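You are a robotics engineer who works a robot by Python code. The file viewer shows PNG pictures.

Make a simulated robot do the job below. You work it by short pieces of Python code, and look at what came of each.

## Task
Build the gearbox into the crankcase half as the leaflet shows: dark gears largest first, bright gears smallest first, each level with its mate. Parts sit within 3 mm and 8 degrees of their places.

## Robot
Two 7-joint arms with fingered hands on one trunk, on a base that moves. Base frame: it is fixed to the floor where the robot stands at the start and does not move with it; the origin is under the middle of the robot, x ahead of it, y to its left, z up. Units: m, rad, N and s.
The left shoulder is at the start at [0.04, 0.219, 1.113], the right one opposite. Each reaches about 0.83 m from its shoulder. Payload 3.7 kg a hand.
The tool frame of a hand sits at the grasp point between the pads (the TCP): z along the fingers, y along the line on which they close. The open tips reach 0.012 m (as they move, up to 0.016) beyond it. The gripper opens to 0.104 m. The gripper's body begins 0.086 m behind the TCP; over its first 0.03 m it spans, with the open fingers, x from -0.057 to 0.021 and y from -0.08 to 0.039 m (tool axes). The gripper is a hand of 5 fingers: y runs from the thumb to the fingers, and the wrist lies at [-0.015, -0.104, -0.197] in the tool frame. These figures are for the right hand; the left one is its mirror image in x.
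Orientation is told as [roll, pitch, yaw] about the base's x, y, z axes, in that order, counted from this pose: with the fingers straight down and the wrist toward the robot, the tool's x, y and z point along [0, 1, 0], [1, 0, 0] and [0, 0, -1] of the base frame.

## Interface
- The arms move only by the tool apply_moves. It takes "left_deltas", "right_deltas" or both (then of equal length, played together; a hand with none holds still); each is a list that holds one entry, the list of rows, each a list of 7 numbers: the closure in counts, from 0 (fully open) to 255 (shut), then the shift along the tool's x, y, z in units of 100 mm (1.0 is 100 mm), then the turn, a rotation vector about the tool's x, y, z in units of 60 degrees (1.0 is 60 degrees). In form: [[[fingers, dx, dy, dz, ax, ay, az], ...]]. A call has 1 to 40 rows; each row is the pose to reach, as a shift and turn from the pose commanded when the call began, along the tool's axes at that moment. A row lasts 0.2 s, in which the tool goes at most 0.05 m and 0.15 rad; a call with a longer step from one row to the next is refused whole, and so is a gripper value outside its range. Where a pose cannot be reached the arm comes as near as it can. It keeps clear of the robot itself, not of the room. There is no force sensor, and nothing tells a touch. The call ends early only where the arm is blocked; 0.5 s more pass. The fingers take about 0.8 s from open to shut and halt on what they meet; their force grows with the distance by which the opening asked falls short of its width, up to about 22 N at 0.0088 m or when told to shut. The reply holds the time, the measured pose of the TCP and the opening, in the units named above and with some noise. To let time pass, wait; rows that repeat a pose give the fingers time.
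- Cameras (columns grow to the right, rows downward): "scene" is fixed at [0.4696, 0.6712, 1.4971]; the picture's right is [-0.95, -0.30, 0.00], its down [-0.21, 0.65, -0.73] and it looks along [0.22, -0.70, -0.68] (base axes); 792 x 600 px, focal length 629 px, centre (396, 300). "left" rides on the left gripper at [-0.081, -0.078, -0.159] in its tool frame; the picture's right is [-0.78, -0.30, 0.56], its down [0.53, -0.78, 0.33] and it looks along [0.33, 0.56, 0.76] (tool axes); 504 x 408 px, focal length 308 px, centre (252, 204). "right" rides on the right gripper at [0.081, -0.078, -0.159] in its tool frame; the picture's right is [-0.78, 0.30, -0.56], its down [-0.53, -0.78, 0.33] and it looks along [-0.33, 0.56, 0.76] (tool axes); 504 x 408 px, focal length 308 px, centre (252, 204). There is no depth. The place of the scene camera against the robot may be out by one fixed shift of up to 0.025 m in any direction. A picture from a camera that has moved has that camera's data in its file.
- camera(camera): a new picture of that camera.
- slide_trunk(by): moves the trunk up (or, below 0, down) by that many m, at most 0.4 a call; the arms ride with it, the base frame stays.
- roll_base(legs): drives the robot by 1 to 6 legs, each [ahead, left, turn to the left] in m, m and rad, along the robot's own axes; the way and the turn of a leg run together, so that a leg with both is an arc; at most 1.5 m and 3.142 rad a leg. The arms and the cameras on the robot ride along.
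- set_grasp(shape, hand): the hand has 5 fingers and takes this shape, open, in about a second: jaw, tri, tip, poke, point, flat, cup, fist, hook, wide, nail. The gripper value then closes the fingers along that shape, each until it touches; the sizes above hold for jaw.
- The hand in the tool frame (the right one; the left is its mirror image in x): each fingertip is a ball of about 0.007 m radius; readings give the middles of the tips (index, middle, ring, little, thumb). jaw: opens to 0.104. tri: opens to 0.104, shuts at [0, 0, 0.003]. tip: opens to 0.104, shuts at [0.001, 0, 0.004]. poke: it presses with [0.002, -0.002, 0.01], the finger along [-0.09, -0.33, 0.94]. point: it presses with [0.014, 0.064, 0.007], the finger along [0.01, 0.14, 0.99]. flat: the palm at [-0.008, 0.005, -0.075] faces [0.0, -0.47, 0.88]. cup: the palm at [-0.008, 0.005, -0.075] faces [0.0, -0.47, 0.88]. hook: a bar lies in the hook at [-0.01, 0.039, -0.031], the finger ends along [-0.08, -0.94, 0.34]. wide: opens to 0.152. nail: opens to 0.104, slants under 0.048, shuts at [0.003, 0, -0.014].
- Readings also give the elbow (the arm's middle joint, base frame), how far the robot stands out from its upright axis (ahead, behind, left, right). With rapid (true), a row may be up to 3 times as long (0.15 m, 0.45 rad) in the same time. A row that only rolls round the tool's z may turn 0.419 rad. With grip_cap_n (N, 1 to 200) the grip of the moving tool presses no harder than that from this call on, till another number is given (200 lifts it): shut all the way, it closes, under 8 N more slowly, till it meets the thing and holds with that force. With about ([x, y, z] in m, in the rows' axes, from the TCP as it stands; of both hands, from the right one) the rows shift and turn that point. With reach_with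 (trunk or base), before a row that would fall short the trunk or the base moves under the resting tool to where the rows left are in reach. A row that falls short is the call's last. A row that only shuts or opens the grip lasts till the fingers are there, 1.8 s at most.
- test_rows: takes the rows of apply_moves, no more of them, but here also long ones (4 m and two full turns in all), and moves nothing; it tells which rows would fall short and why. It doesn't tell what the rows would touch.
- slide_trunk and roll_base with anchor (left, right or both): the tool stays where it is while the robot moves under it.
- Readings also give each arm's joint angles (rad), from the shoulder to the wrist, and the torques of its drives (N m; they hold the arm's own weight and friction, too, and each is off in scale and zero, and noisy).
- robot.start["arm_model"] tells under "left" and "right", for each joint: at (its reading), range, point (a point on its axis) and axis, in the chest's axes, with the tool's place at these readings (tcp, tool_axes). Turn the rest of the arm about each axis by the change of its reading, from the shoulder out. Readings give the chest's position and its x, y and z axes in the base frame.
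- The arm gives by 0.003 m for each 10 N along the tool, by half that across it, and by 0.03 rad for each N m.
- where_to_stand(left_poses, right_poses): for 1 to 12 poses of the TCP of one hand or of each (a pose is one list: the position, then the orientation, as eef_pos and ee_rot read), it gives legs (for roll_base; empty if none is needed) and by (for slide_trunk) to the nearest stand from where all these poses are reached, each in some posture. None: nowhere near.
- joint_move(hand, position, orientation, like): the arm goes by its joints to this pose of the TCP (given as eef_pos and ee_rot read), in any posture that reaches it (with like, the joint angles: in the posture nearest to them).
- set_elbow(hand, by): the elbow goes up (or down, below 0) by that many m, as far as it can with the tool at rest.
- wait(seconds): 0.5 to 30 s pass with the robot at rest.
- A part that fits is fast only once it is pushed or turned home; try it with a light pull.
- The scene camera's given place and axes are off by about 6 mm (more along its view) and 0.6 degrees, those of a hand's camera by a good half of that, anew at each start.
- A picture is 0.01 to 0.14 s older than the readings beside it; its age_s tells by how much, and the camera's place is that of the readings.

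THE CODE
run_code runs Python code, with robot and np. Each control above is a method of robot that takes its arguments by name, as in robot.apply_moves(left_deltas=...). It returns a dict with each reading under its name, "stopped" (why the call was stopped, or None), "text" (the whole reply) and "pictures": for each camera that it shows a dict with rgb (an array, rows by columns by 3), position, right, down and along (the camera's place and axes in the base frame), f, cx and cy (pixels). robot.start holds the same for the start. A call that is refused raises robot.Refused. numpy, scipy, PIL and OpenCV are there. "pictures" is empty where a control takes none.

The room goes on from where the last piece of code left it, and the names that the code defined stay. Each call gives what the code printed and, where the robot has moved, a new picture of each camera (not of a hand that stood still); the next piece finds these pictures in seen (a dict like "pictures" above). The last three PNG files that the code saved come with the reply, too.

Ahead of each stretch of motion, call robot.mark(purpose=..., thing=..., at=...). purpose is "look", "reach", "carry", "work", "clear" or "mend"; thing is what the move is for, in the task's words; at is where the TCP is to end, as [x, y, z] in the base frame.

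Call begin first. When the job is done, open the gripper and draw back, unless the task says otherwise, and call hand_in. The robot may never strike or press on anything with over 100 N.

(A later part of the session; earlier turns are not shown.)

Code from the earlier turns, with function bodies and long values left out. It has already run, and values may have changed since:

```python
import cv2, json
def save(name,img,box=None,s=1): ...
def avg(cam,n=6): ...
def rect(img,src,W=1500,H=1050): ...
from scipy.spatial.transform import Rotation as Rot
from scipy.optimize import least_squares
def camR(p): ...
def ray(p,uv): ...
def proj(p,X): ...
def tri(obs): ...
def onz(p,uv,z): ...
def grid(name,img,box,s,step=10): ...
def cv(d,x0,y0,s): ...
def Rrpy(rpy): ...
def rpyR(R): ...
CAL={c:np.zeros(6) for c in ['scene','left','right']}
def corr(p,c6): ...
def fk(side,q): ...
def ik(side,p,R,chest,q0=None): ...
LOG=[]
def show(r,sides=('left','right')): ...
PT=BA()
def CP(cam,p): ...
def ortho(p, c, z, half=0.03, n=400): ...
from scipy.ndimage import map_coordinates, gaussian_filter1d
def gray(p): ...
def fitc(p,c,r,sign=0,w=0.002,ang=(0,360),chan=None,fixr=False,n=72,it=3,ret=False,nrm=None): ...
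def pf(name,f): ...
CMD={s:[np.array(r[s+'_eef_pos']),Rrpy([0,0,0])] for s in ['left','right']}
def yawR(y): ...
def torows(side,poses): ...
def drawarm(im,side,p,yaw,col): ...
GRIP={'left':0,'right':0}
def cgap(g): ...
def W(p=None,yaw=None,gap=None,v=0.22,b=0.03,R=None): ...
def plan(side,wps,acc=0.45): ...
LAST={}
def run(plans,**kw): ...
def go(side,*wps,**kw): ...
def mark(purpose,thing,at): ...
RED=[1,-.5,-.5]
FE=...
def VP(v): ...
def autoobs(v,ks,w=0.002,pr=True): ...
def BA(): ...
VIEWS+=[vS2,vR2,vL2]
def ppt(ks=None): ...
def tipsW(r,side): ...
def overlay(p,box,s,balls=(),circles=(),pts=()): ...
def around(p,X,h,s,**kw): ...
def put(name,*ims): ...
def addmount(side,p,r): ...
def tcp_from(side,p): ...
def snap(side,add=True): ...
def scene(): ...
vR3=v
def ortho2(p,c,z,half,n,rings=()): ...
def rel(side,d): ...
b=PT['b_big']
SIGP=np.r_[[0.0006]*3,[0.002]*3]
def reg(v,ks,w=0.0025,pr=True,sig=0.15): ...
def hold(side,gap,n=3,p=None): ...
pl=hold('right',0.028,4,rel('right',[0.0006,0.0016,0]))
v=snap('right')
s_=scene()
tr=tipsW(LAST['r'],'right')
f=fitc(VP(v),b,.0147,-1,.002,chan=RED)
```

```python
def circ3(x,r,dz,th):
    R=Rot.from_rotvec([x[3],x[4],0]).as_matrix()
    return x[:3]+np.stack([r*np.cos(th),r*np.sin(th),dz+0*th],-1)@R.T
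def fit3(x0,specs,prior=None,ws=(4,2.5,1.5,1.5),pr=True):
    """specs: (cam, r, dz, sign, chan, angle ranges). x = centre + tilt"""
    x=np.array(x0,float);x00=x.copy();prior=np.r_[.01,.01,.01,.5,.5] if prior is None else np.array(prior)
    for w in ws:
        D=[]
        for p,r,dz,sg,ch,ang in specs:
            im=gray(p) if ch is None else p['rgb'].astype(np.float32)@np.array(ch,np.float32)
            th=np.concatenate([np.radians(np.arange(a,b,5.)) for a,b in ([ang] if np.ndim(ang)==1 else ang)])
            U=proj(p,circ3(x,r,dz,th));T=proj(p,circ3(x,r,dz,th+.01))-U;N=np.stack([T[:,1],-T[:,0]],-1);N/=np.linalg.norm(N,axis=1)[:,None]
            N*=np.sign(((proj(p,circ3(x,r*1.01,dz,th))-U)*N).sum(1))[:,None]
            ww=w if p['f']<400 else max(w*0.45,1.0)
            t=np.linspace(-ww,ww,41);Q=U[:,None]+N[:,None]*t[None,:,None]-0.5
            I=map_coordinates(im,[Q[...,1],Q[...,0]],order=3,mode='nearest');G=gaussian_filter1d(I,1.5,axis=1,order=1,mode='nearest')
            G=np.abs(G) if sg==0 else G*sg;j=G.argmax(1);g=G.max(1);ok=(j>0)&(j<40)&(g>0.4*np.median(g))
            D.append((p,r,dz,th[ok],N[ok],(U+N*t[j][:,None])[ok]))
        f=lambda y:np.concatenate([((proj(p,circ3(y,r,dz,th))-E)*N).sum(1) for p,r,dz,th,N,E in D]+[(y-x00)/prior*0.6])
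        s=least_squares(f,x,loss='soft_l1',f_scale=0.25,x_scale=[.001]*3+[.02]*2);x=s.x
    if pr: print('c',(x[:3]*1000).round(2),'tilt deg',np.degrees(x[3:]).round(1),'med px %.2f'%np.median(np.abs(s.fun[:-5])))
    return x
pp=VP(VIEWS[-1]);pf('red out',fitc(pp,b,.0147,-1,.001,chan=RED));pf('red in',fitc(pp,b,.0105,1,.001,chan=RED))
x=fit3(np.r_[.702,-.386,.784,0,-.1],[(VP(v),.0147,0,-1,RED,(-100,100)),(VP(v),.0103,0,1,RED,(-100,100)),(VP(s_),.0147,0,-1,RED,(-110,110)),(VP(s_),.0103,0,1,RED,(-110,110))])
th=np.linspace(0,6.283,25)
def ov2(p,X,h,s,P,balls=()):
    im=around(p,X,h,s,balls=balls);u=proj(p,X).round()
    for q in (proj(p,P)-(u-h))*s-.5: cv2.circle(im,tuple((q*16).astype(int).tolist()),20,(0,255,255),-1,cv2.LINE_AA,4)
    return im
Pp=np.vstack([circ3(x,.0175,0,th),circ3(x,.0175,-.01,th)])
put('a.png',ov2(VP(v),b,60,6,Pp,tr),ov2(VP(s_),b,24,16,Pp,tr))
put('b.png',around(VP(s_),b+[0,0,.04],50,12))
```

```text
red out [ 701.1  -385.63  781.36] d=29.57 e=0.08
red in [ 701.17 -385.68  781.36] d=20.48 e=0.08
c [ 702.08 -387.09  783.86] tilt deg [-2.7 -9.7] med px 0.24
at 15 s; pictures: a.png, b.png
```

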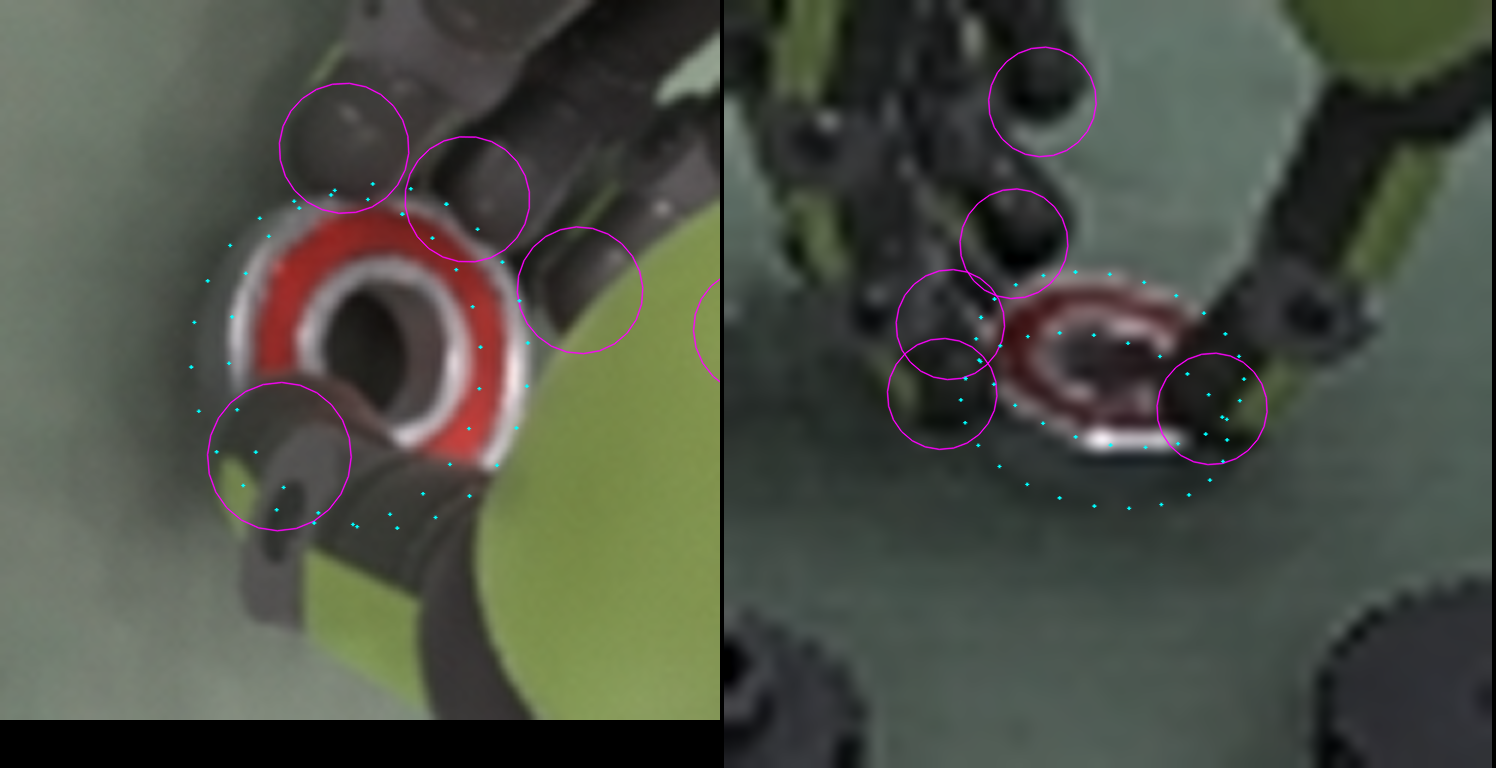

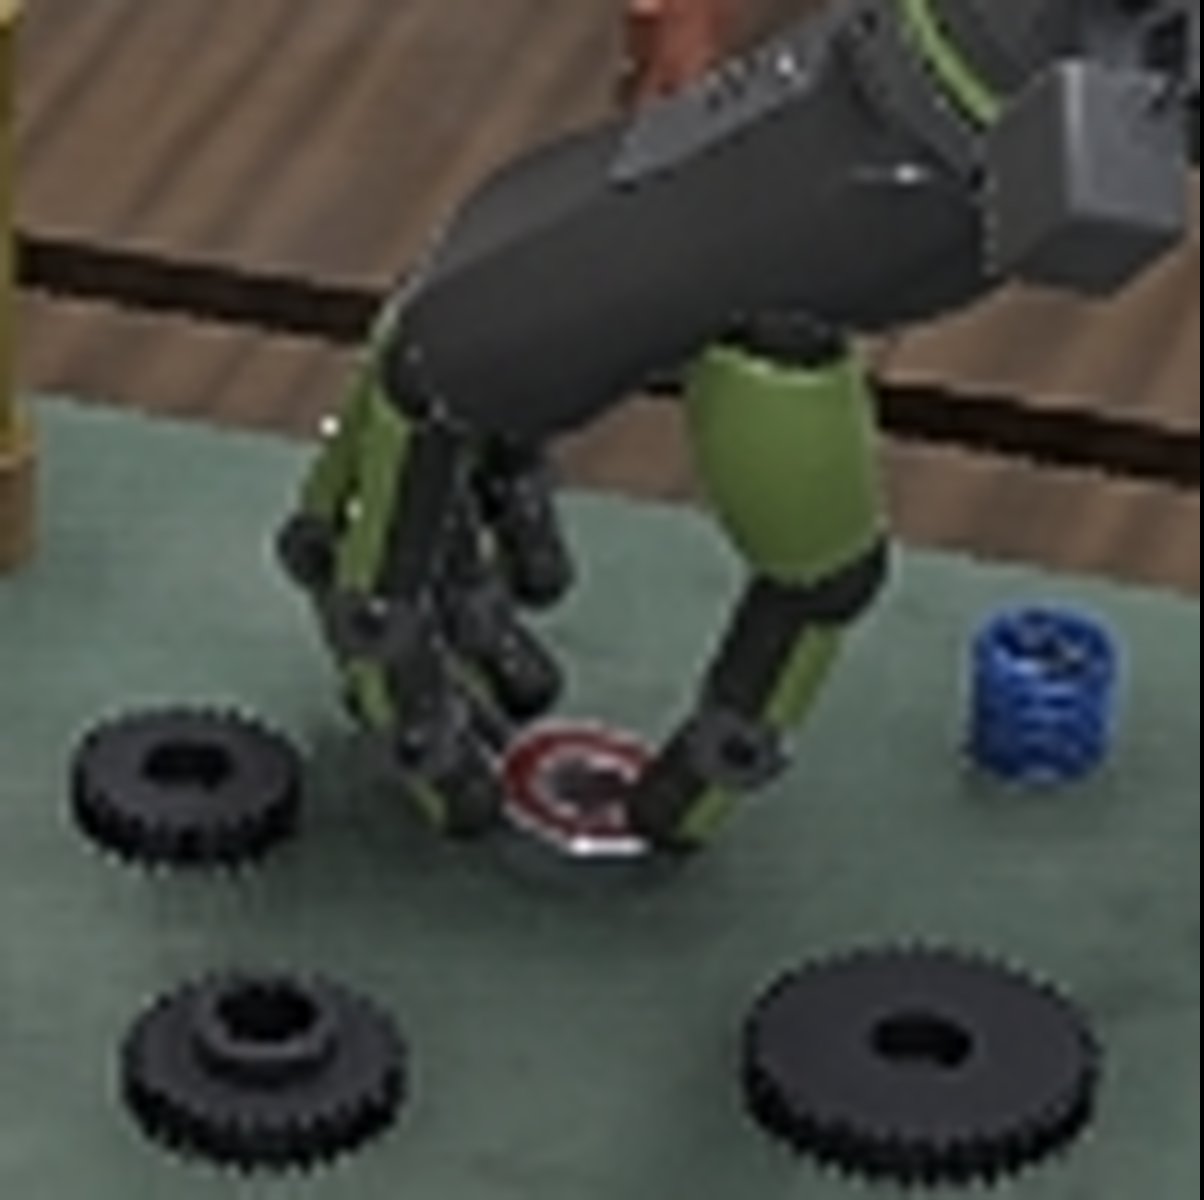

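```python
def force(side,r,r0):
    q=np.array(r[side+'_joint angles']);t,R,pts,ax=fk(side,q)
    J=np.cross(ax,t-pts);d=np.array(r[side+'_joint torques'])-np.array(r0[side+'_joint torques'])
    w=1/np.array([.45,.45,.25,.3,.12,.08,.1])
    return -np.linalg.lstsq(J*w[:,None],d*w,rcond=None)[0]
free=LOG[-2];print('F was',force('right',LOG[-1],free).round(1))
mark('mend','large bearing',[0.701,-0.384,0.779])
pl=hold('right',0.043,3);CMDs=CMD['right'][0].copy()
pl+=[(CMDs+np.array([0.0003,-0.0004,-0.002])*k,CMD['right'][1],pl[-1][2]) for k in (0.5,1)]
r=run({'right':pl});print('F',force('right',r,free).round(1),r['right_joint torques'])
v=snap('right');s_=scene();tr=tipsW(LAST['r'],'right');reg(v,['b_small','D1','D3'])
f=fitc(VP(v),b,.0147,-1,.003,chan=RED);pf('bearing',f)
put('a.png',around(VP(v),b,70,6,balls=tr,circles=[(f[0],.0175)]),around(VP(s_),b,30,12,balls=tr))
```

```text
F was [1.6 1.1 5.6]
right t 17.3 rows 5 pos [ 700.  -382.5  778.5] err [-0.1  0.5 -0.5] rot [ 0.1  0.2 -0.3] gap 0.0424 q [ 0.8   1.16 -1.07  1.88  0.77 -0.96  0.84]
   tips [[5.8, 28.7, 3.7], [-12.3, 28.3, 3.9], [-27.0, 28.6, -0.2], [-42.9, 30.8, -11.5], [0.3, -29.5, 3.3]]
F [1.1 0.7 1.3] [8.53, 6.95, 5.56, 1.86, -0.46, 0.33, 0.02]
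right tcp(cam) [ 701.14 -383.19  779.95] -cmd [ 1.03 -0.2   0.95] rot [ 0.08  0.12 -0.36]
reg ['b_small', 'D1', 'D3'] res px [-0.12  0.01  0.01  0.02  0.09 -0.02] 
  tcp [ 700.92 -383.7   779.94] -cmd [ 0.81 -0.72  0.94] [ 0.03  0.2  -0.27]
bearing [ 700.7  -387.64  781.36] d=29.48 e=0.09
at 17 s; pictures: scene, right, a.png
```

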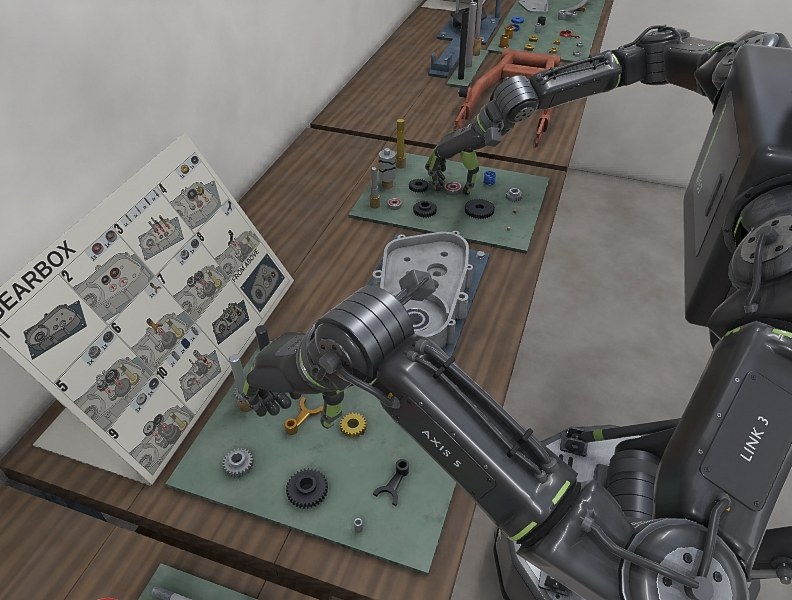

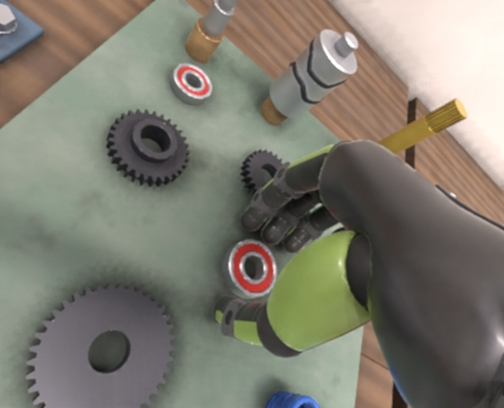

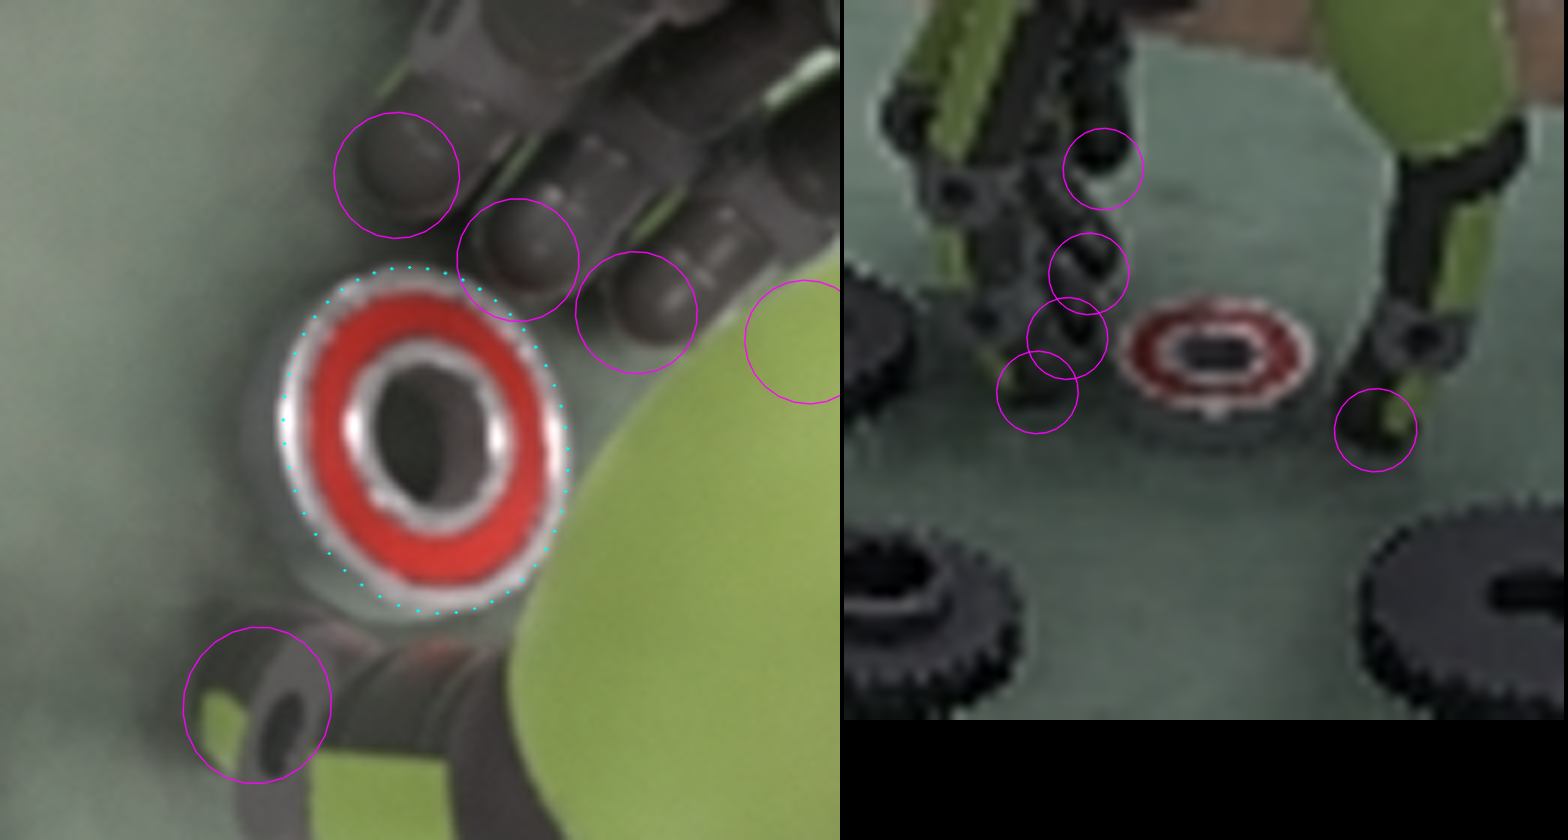

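```python
def yawP(yaw,pitch=0): return yawR(yaw)@Rot.from_euler('x',np.radians(pitch)).as_matrix()
print(np.degrees(rpyR(yawP(0,-1.5))))
p1=rel('right',[-0.0009,-0.0022,0]);R1=yawP(0,-1.5);c0=GRIP['right']
pl=[(p1,R1,c0+(cgap(0.040)-c0))]+[(p1,R1,cgap(g)) for g in (0.036,0.032,0.029,0.029)]
r=run({'right':pl},grip_cap_n=5);print('F',force('right',r,free).round(1),r['right_joint torques'])
v=snap('right');s_=scene();tr=tipsW(LAST['r'],'right');reg(v,['b_small','D1','D3'])
def bspec(v,s_,ro=.01478,ri=.01024,a=(-110,110)):
    sp=[(VP(v),ro,0,-1,RED,a),(VP(v),ri,0,1,RED,a)]
    if s_ is not None: sp+=[(VP(s_),ro,0,-1,RED,(-130,130)),(VP(s_),ri,0,1,RED,(-130,130))]
    return sp
x=fit3(np.r_[f[0],0,0],bspec(v,s_))
def showb(x,v,s_,R=.0175,h=.01):
    th=np.linspace(0,6.283,37);Pp=np.vstack([circ3(x,R,0,th),circ3(x,R,-h,th)])
    put('a.png',ov2(VP(v),x[:3],60,6,Pp),ov2(VP(s_),x[:3],24,15,Pp))
showb(x,v,s_)
```

```text
[ 0.  -1.5  0. ]
right t 18.8 rows 5 pos [ 699.1 -383.5  779.7] err [-0.1  1.7  0.7] rot [ 0.1 -1.3  0.2] gap 0.0326 q [ 0.78  1.18 -1.07  1.89  0.74 -0.93  0.86]
   tips [[5.9, 22.7, 4.2], [-11.3, 23.5, 3.2], [-26.5, 18.5, 0.5], [-42.8, 19.6, -12.4], [0.1, -21.7, 1.4]]
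F [-0.9  0.6  3. ] [8.97, 6.64, 5.33, 1.17, -0.45, 0.45, -0.01]
right tcp(cam) [ 698.94 -384.    779.87] -cmd [-0.27  1.19  0.87] rot [ 0.04 -1.17  0.26]
reg ['b_small', 'D1', 'D3'] res px [-0.05  0.07  0.   -0.    0.06 -0.07] 
  tcp [ 699.92 -385.27  780.18] -cmd [ 0.71 -0.08  1.18] [-0.04 -1.19  0.21]
c [ 700.74 -387.72  782.11] tilt deg [0.  0.9] med px 0.25
at 19 s; pictures: scene, right, a.png
```

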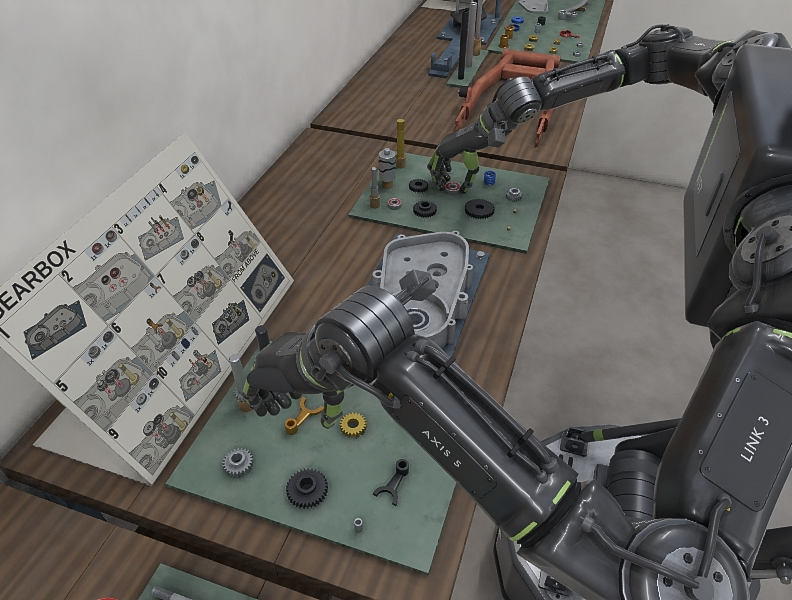

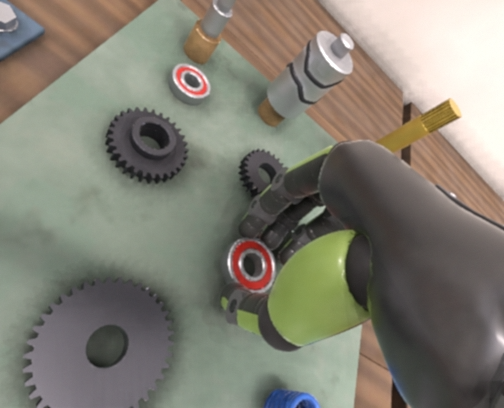

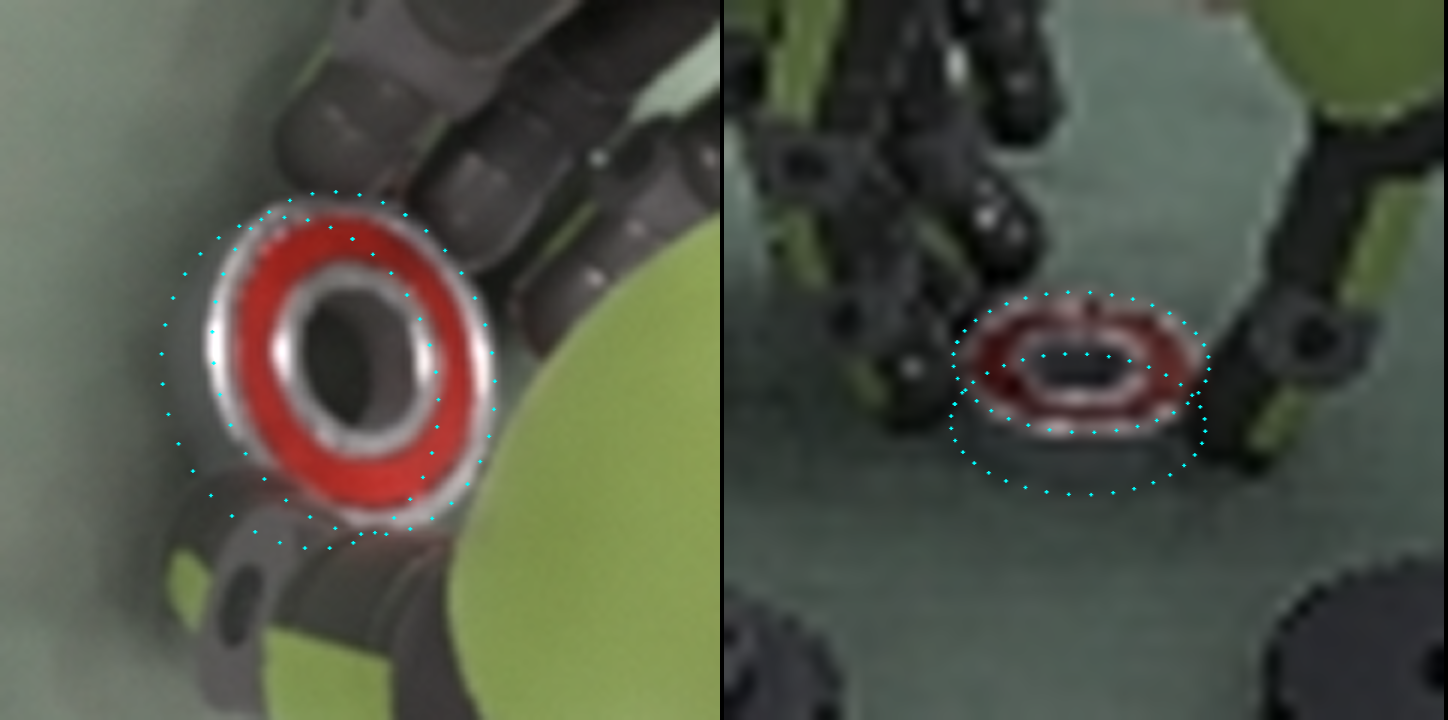

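```python
vG=v
def incam(v,X): p=VP(v);return camR(p).T@(np.array(X)-p['position'])
def fromcam(v,c): p=VP(v);return p['position']+camR(p)@c
xg=x.copy();cg=incam(v,x[:3])
tg=PT['sout']+[-0.0008-0.0005,0.0025,0.015]
mark('carry','large bearing',tg)
r=go('right',W(rel('right',[0,0,0.012]),v=0.04,b=0.005),W(rel('right',[0,0.005,0.066]),v=0.15,b=0.04),W(tg+[0,-0.005,0.04],v=0.2,b=0.03),W(tg,v=0.06))
v=snap('right');s_=scene()
put('b.png',overlay(VP(v),(0,0,400,408),3,circles=[(PT[k],FE[k][0]) for k in ['sin','rod','drum','dnear','dfar','f','d','crank','a']]))
put('a.png',around(VP(s_),PT['sout'],45,12))
```

```text
right t 22.0 rows 13 pos [ 656.5 -106.3  809.8] err [-1.1  0.1  0.6] rot [ 0.1 -1.3  0.2] gap 0.0279 q [ 0.96  0.48 -1.27  2.04  0.41 -1.65  1.32]
   tips [[5.9, 22.7, 4.2], [-10.7, 22.0, 3.9], [-27.4, 22.1, -0.7], [-42.3, 23.7, -12.0], [0.3, -23.4, 3.5]]
right tcp(cam) [ 659.45 -105.86  808.77] -cmd [ 1.81  0.51 -0.48] rot [-0.   -1.39  0.2 ]
at 22 s; pictures: scene, right, b.png, a.png
```

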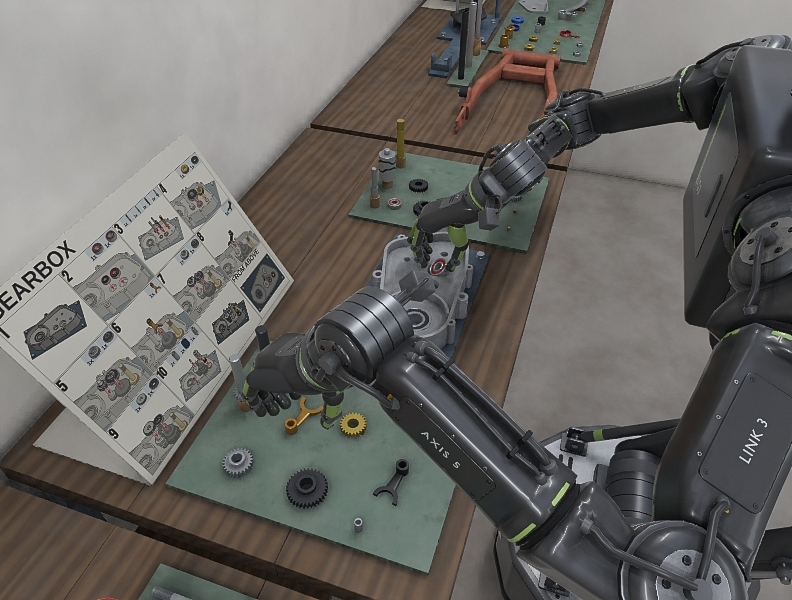

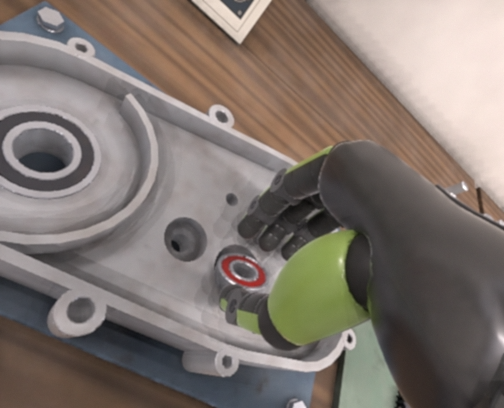

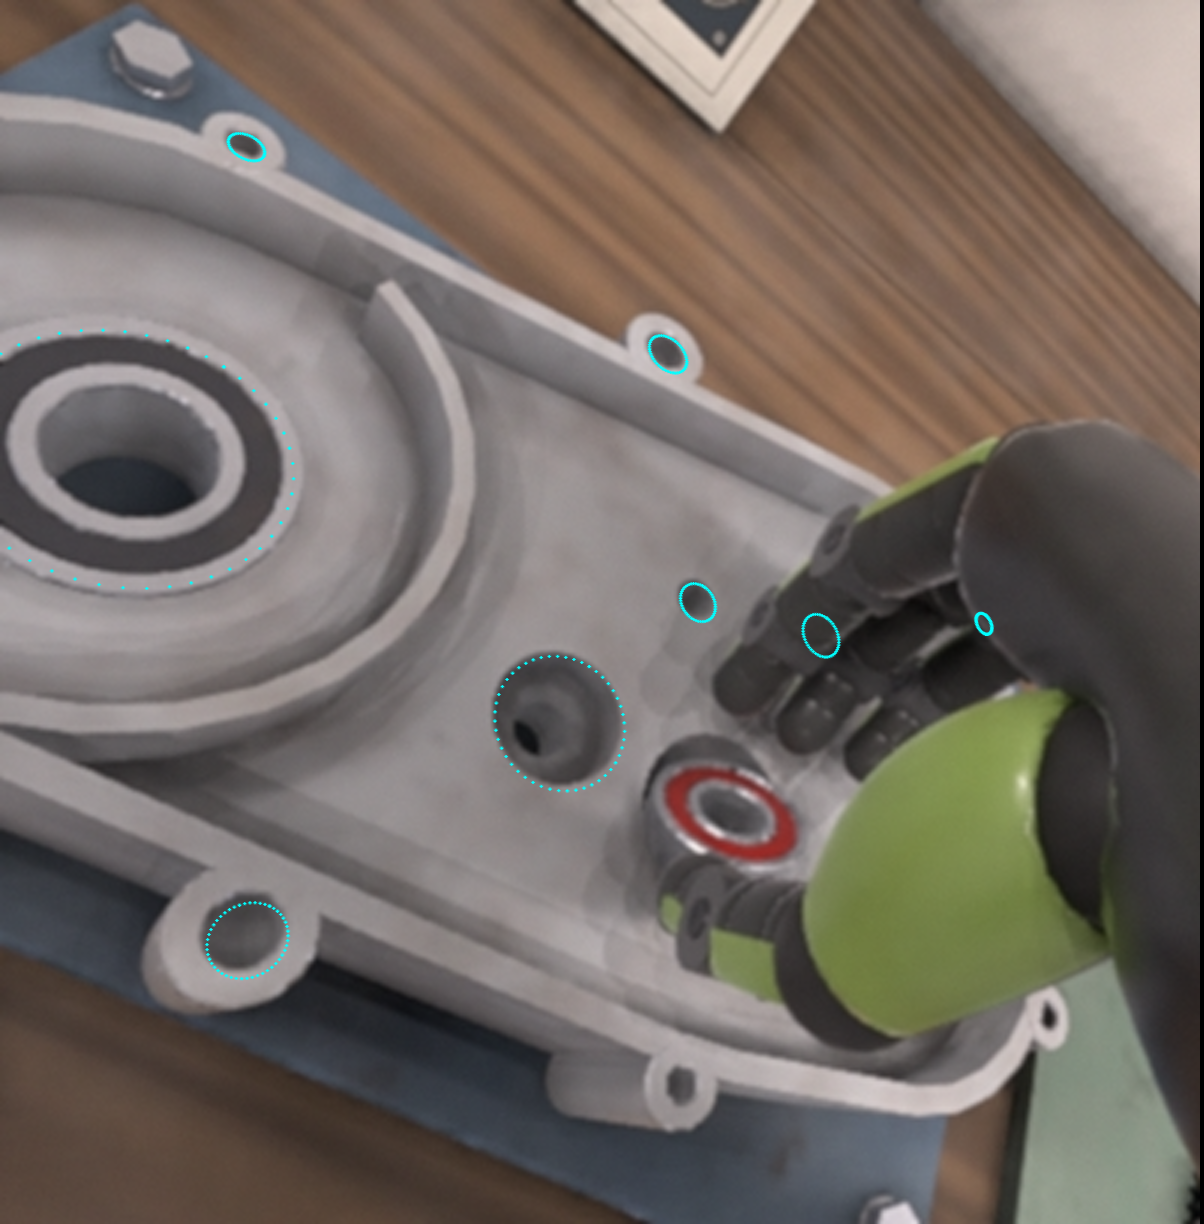

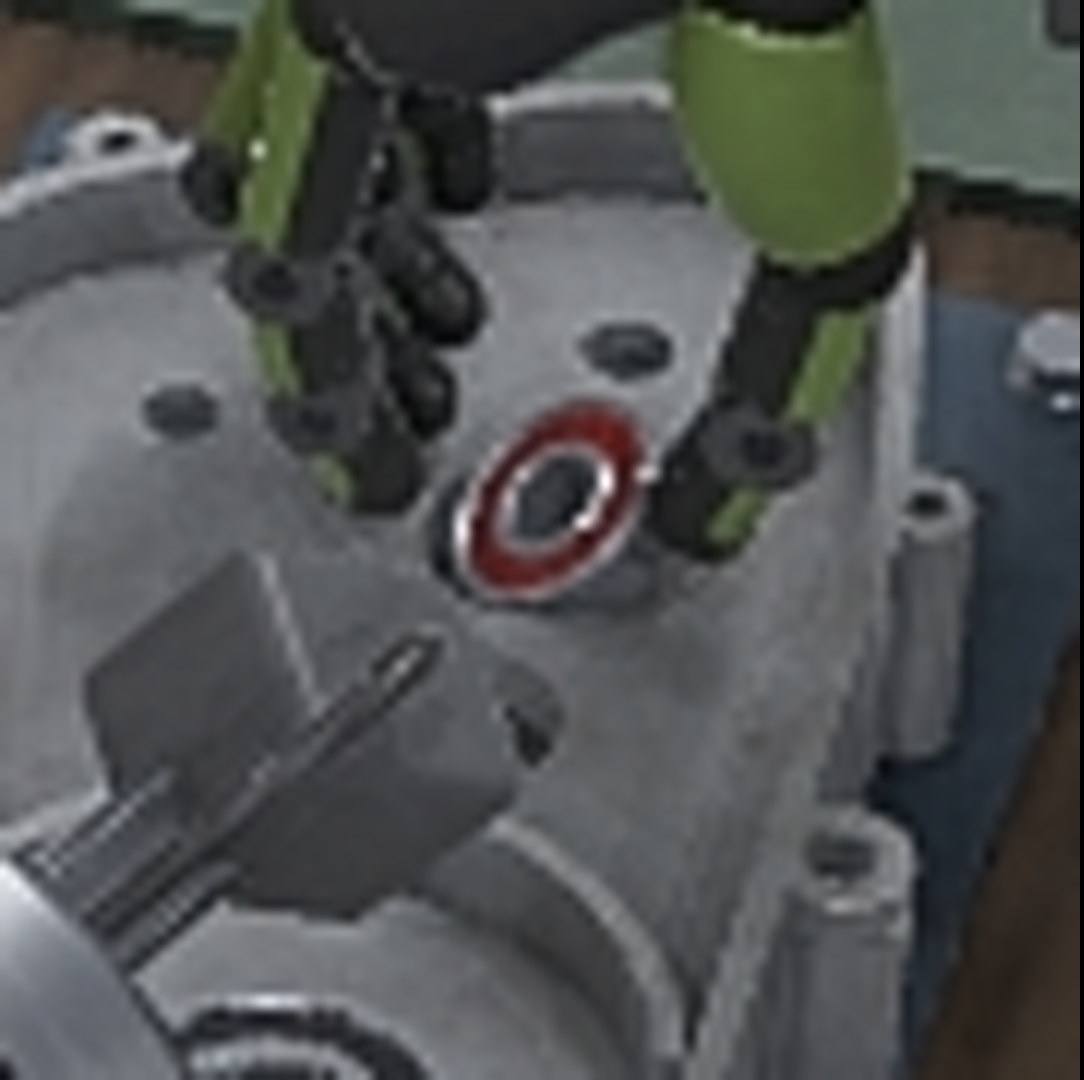

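```python
FE['crank']=(.0229,1,None)
CASE=['sin','rod','dnear','dfar','f','c','b']
reg(v,CASE);VIEWS.append(v);vR6=v
x=fit3(np.r_[PT['sout']+[0,0,.006],0,.7],bspec(v,s_,a=(-180,180)),ws=(6,4,2.5,1.5,1.5))
th=np.linspace(0,6.283,49);Pp=np.vstack([circ3(x,.0175,0,th),circ3(x,.0175,-.01,th),circ3(np.r_[PT['sout'],0,0],.0177,0,th[::2])])
put('a.png',ov2(VP(v),x[:3],45,8,Pp,tipsW(LAST['r'],'right')),ov2(VP(s_),x[:3],20,18,Pp))
put('b.png',around(VP(v),x[:3],45,8),around(VP(s_),x[:3],20,18))
print(PT['sout'],(circ3(x,.0175,0,np.array([0,np.pi]))*1000).round(1),(circ3(x,.0175,-.01,np.array([0,np.pi]))*1000).round(1))
print(LAST['r']['text'])
pl=plan('right',[W(rel('right',[0,0,0.012]),v=0.04,b=0.005),W(rel('right',[0,0.005,0.066]),v=0.15,b=0.04),W(tg+[0,-0.005,0.04],v=0.2,b=0.03),W(tg,v=0.06)]);print([repr(p[2]) for p in pl])
```

```text
reg ['sin', 'rod', 'dnear', 'dfar', 'f', 'c', 'b'] res px [ 0.02 -0.01 -0.05 -0.06  0.05  0.05  0.07 -0.07  0.07 -0.04  0.    0.44
 -0.22 -0.23] 
  tcp [ 658.79 -106.94  808.6 ] -cmd [ 1.15 -0.56 -0.65] [ 0.32 -1.56  0.32]
c [ 657.9  -109.38  801.25] tilt deg [-18.6  34. ] med px 0.25
[ 0.65894349 -0.10887447  0.79424821] [[ 672.4 -111.   791.6]
 [ 643.4 -107.8  810.9]] [[ 666.9 -114.   783.8]
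 [ 637.9 -110.8  803.1]]
time_s: 22.0
left_eef_pos: [0.6993, 0.3129, 0.92]
left_ee_rot: [0.0, 0.001, -0.352]
left_finger_gap: 0.0407
left_shape: jaw
left_fingertips: [[-0.0061, 0.0269, 0.0033], [0.0114, 0.0267, 0.0034], [0.0267, 0.0282, -0.0004], [0.0418, 0.0304, -0.0126], [0.0006, -0.0287, 0.0027]]
left_joint angles: [0.677, 1.175, -0.415, 1.805, 1.295, -1.278, 0.047]
left_joint torques: [10.66, 8.47, 6.18, 2.65, -0.27, 0.99, 0.32]
left_elbow: [0.3436, 0.4522, 1.0235]
right_eef_pos: [0.6565, -0.1063, 0.8098]
right_ee_rot: [0.002, -0.023, 0.003]
right_finger_gap: 0.0279
right_shape: jaw
right_fingertips: [[0.0059, 0.0227, 0.0042], [-0.0107, 0.022, 0.0039], [-0.0274, 0.0221, -0.0007], [-0.0423, 0.0237, -0.012], [0.0003, -0.0234, 0.0035]]
right_joint angles: [0.956, 0.475, -1.272, 2.037, 0.414, -1.651, 1.316]
right_joint torques: [12.46, 0.0, 5.38, 2.66, -0.76, 0.15, 0.02]
right_elbow: [0.4869, -0.4042, 0.9501]
right joints allow a turn about the tool's z of: [1.571, -4.189]
trunk travel left (down, up): [-0.35, 0.121]
robot x, y, heading: [0.2071, -0.0591, -0.003]
stands out: [0.56, 0.374, 0.583, 0.413]
chest position: [0.208, -0.057, 1.1123]
chest axes: [[1.0, 0.0, -0.0014], [0.0, 1.0, -0.0014], [0.0014, 0.0014, 1.0]]
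['np.float64(183.89423076923077)', 'np.float64(183.89423076923077)', 'np.float64(183.89423076923077)', 'np.float64(183.89423076923077)', 'np.float64(183.89423076923077)', 'np.float64(183.89423076923077)', 'np.float64(183.89423076923077)', 'np.float64(183.89423076923077)']
at 22 s; pictures: a.png, b.png
```

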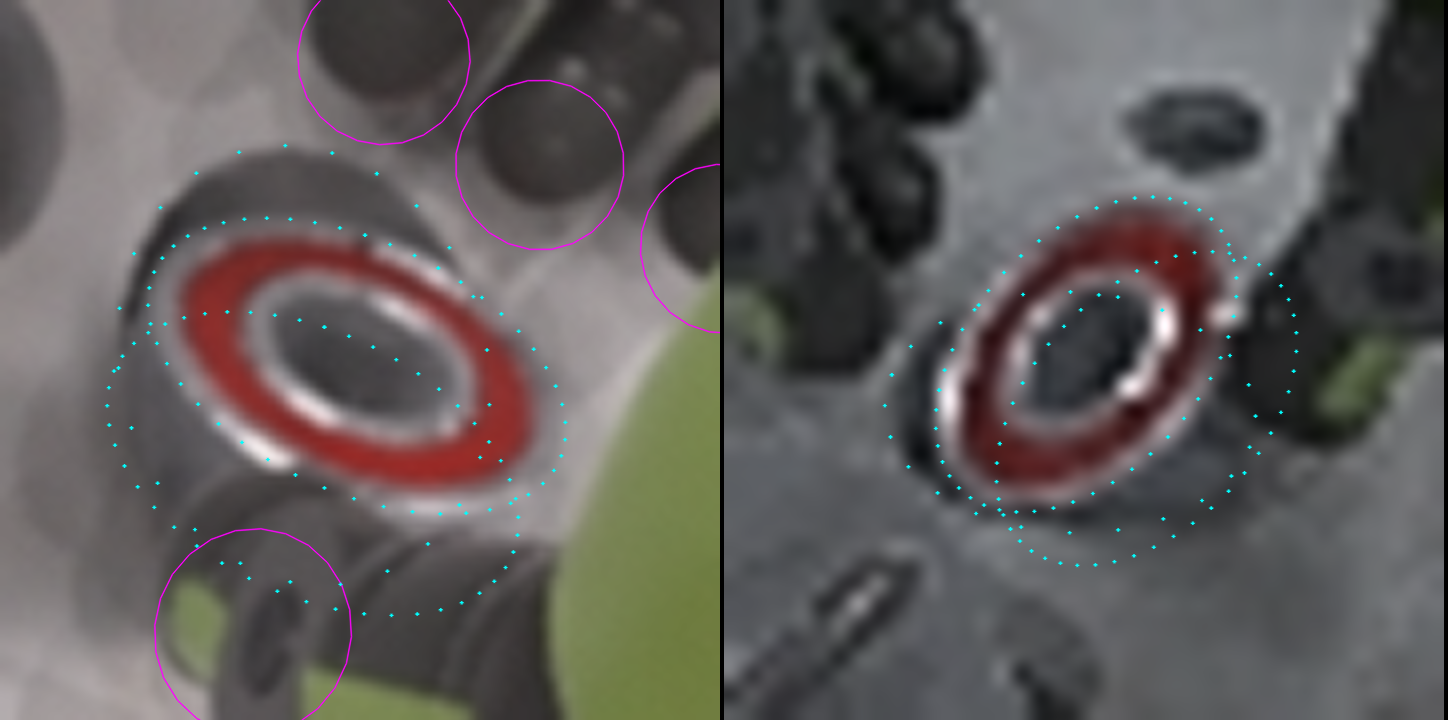

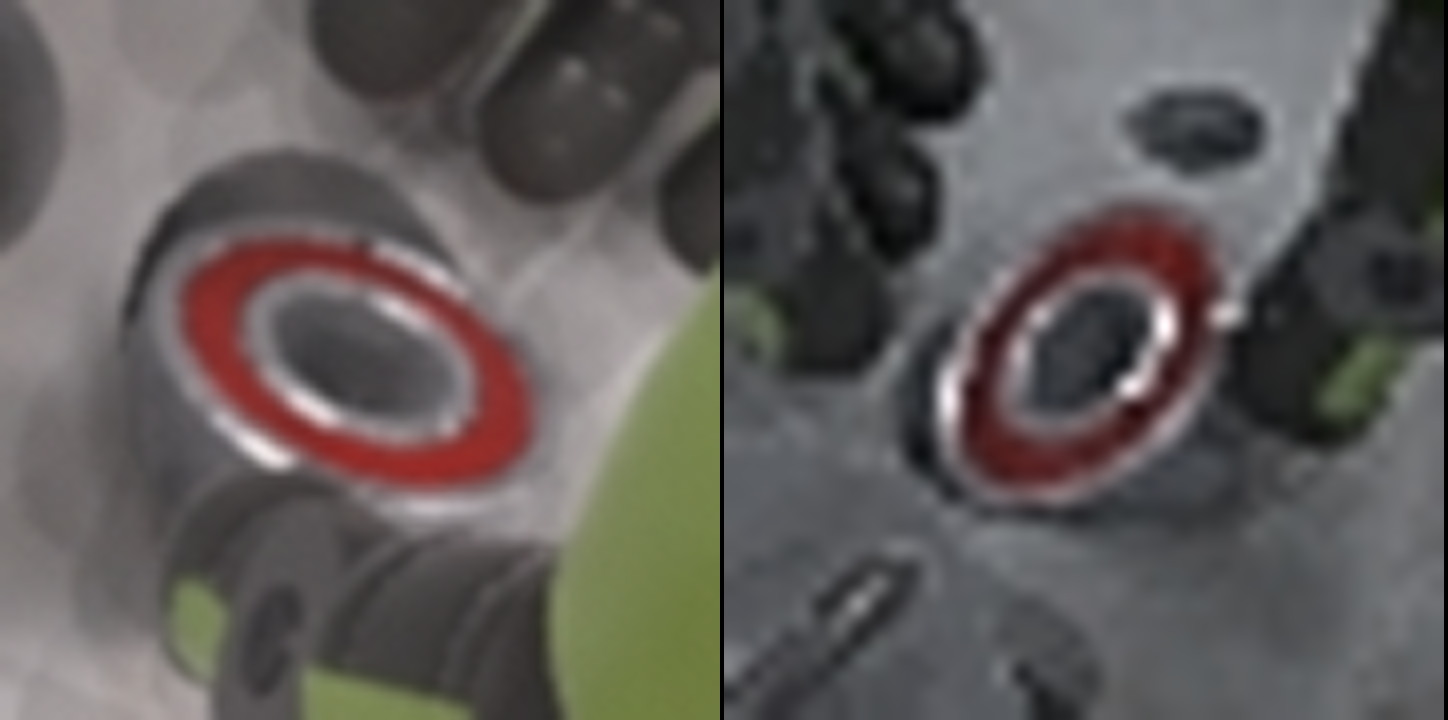

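```python
mark('mend','large bearing',[0.6757,-0.1128,0.822])
r=go('right',W((0.6576,-0.1065,0.825),v=0.05,b=0.008),W((0.675,-0.1125,0.824),v=0.05))
v=snap('right');s_=scene();reg(v,['sin','rod','dnear','dfar','f']);VIEWS.append(v)
x=fit3(x,bspec(v,s_,a=(-180,180))[2:],ws=(6,4,2.5,1.5,1.5))
Pp=np.vstack([circ3(x,.0175,0,th),circ3(x,.0175,-.01,th)])
put('a.png',ov2(VP(v),x[:3],45,8,Pp,tipsW(LAST['r'],'right')),ov2(VP(s_),x[:3],20,18,Pp))
```

```text
right t 23.1 rows 4 pos [ 674.4 -112.3  824.5] err [-0.6  0.2  0.5] rot [ 0.2 -1.2  0.2] gap 0.0281 q [ 0.99  0.48 -1.23  2.01  0.46 -1.64  1.27]
   tips [[5.9, 22.7, 4.2], [-10.7, 22.0, 3.9], [-27.4, 22.1, -0.7], [-42.3, 23.7, -12.0], [-0.1, -21.5, 2.9]]
right tcp(cam) [ 675.35 -111.92  824.2 ] -cmd [0.35 0.58 0.2 ] rot [ 0.06 -1.22  0.18]
reg ['sin', 'rod', 'dnear', 'dfar', 'f'] res px [-0.21 -0.08 -0.22 -0.12  0.11  0.24  0.08 -0.06  0.14 -0.02] 
  tcp [ 675.17 -113.43  824.46] -cmd [ 0.17 -0.93  0.46] [ 0.11 -1.26  0.23]
c [ 659.67 -118.74  792.81] tilt deg [-16.6  28.9] med px 0.25
at 23 s; pictures: scene, right, a.png
```

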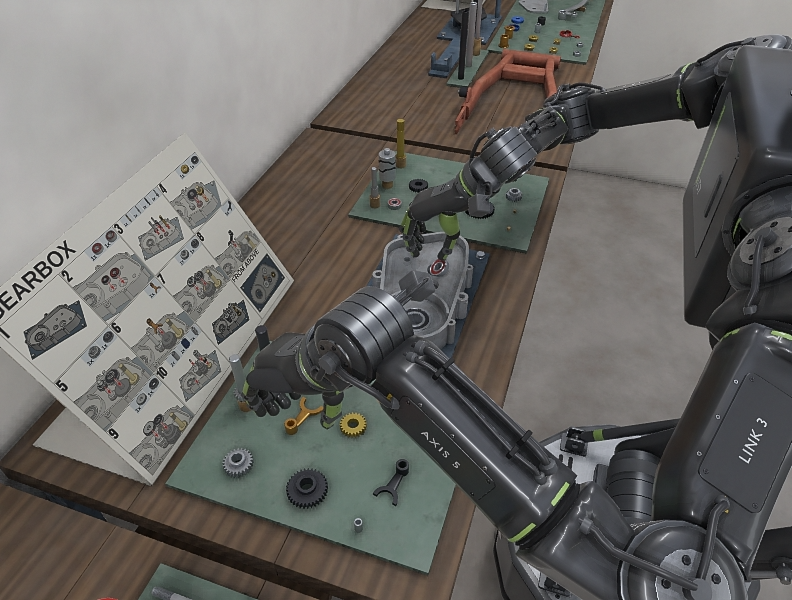

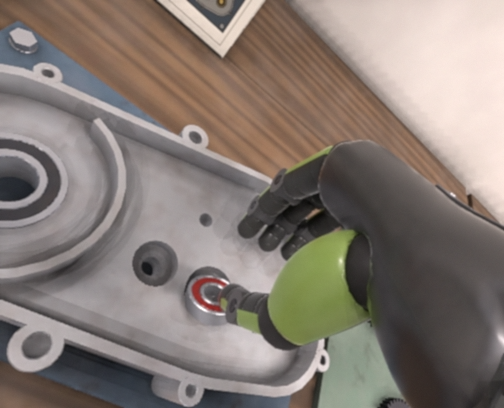

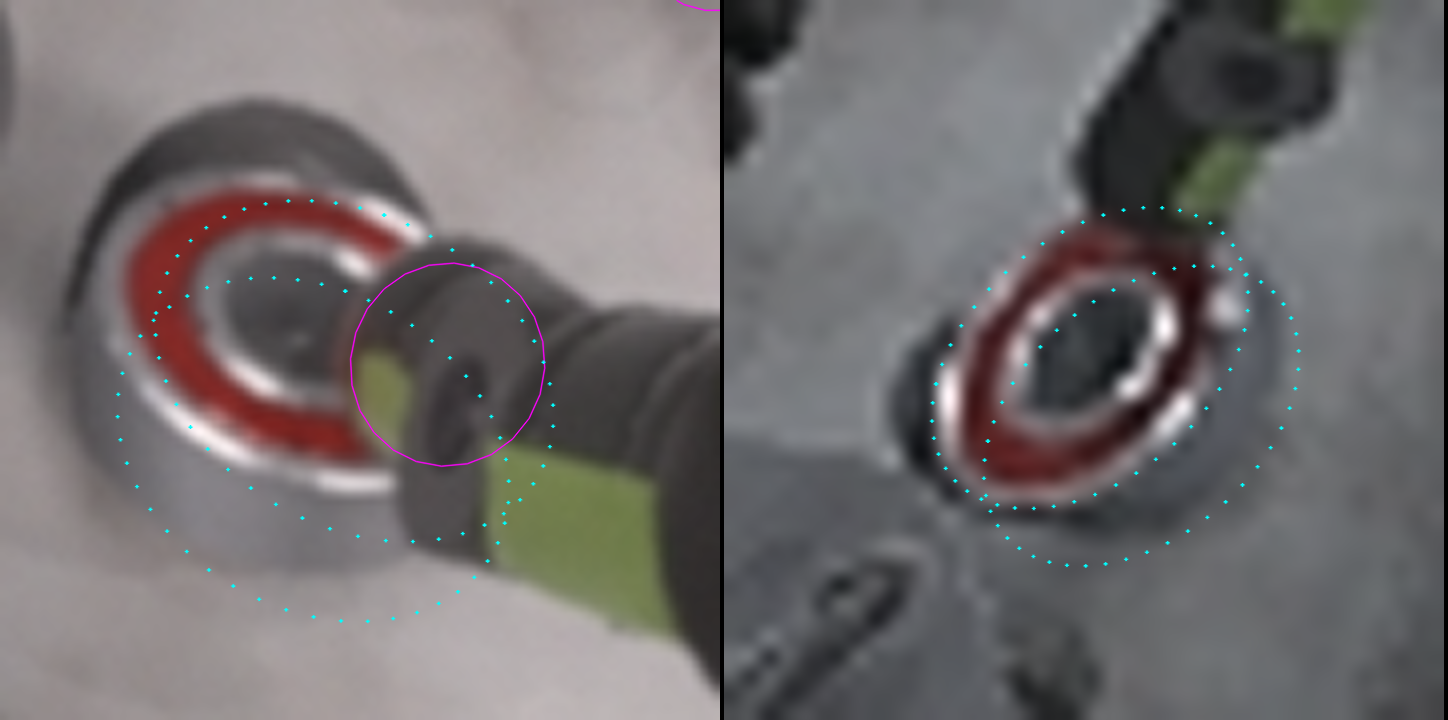

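```python
free=LAST['r']
x=fit3(np.r_[.6579,-.1094,.8013,np.radians([-18.6,34])],[(VP(v),.01478,0,-1,RED,(-40,150)),(VP(v),.01024,0,1,RED,(-40,150))]+bspec(v,s_)[2:])
u=np.array([x[4],-x[3],0]);u/=np.linalg.norm(u);print(u)
off=np.array([0.0215,0.0008,0.0032]);c0=PT['sout']*[1,1,0]
P=lambda uu,z:c0+u*uu+[0,0,z]+off
print(P(-.008,.8125),P(-.020,.808))
mark('mend','large bearing',P(-.020,.808))
r=go('right',W(P(-.008,.8125),v=0.03,b=0.002),W(P(-.014,.811),v=0.015,b=0.003),W(P(-.020,.808),v=0.015));print(force('right',r,free).round(1))
v=snap('right');s_=scene();reg(v,['sin','rod','dnear','dfar','f']);VIEWS.append(v)
put('a.png',around(VP(v),x[:3],45,8,circles=[(PT['sout'],.0177)]),around(VP(s_),x[:3],20,18,circles=[(PT['sout'],.0177)]))
```

```text
c [ 658.18 -110.13  800.39] tilt deg [-17.9  33.5] med px 0.30
[0.88186271 0.47150627 0.        ]
[ 0.67338859 -0.11184652  0.8157    ] [ 0.66280624 -0.1175046   0.8112    ]
right t 25.3 rows 6 pos [ 663.6 -117.4  811.1] err [ 0.8  0.1 -0.1] rot [ 0.1 -1.3  0.3] gap 0.0283 q [ 0.95  0.5  -1.25  2.04  0.42 -1.64  1.29]
   tips [[5.9, 22.7, 4.2], [-10.7, 22.0, 3.9], [-27.4, 22.1, -0.7], [-42.3, 23.7, -12.0], [-0.1, -21.5, 2.9]]
[ 0.6  0.8 -0.2]
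right tcp(cam) [ 663.59 -117.37  810.87] -cmd [ 0.78  0.14 -0.33] rot [ 0.06 -1.39  0.15]
reg ['sin', 'rod', 'dnear', 'dfar', 'f'] res px [-0.08 -0.04 -0.14 -0.08  0.1   0.1   0.1   0.1  -0.01 -0.09] 
  tcp [ 663.32 -117.94  811.11] -cmd [ 0.51 -0.43 -0.09] [ 0.18 -1.41  0.28]
at 25 s; pictures: scene, right, a.png
```

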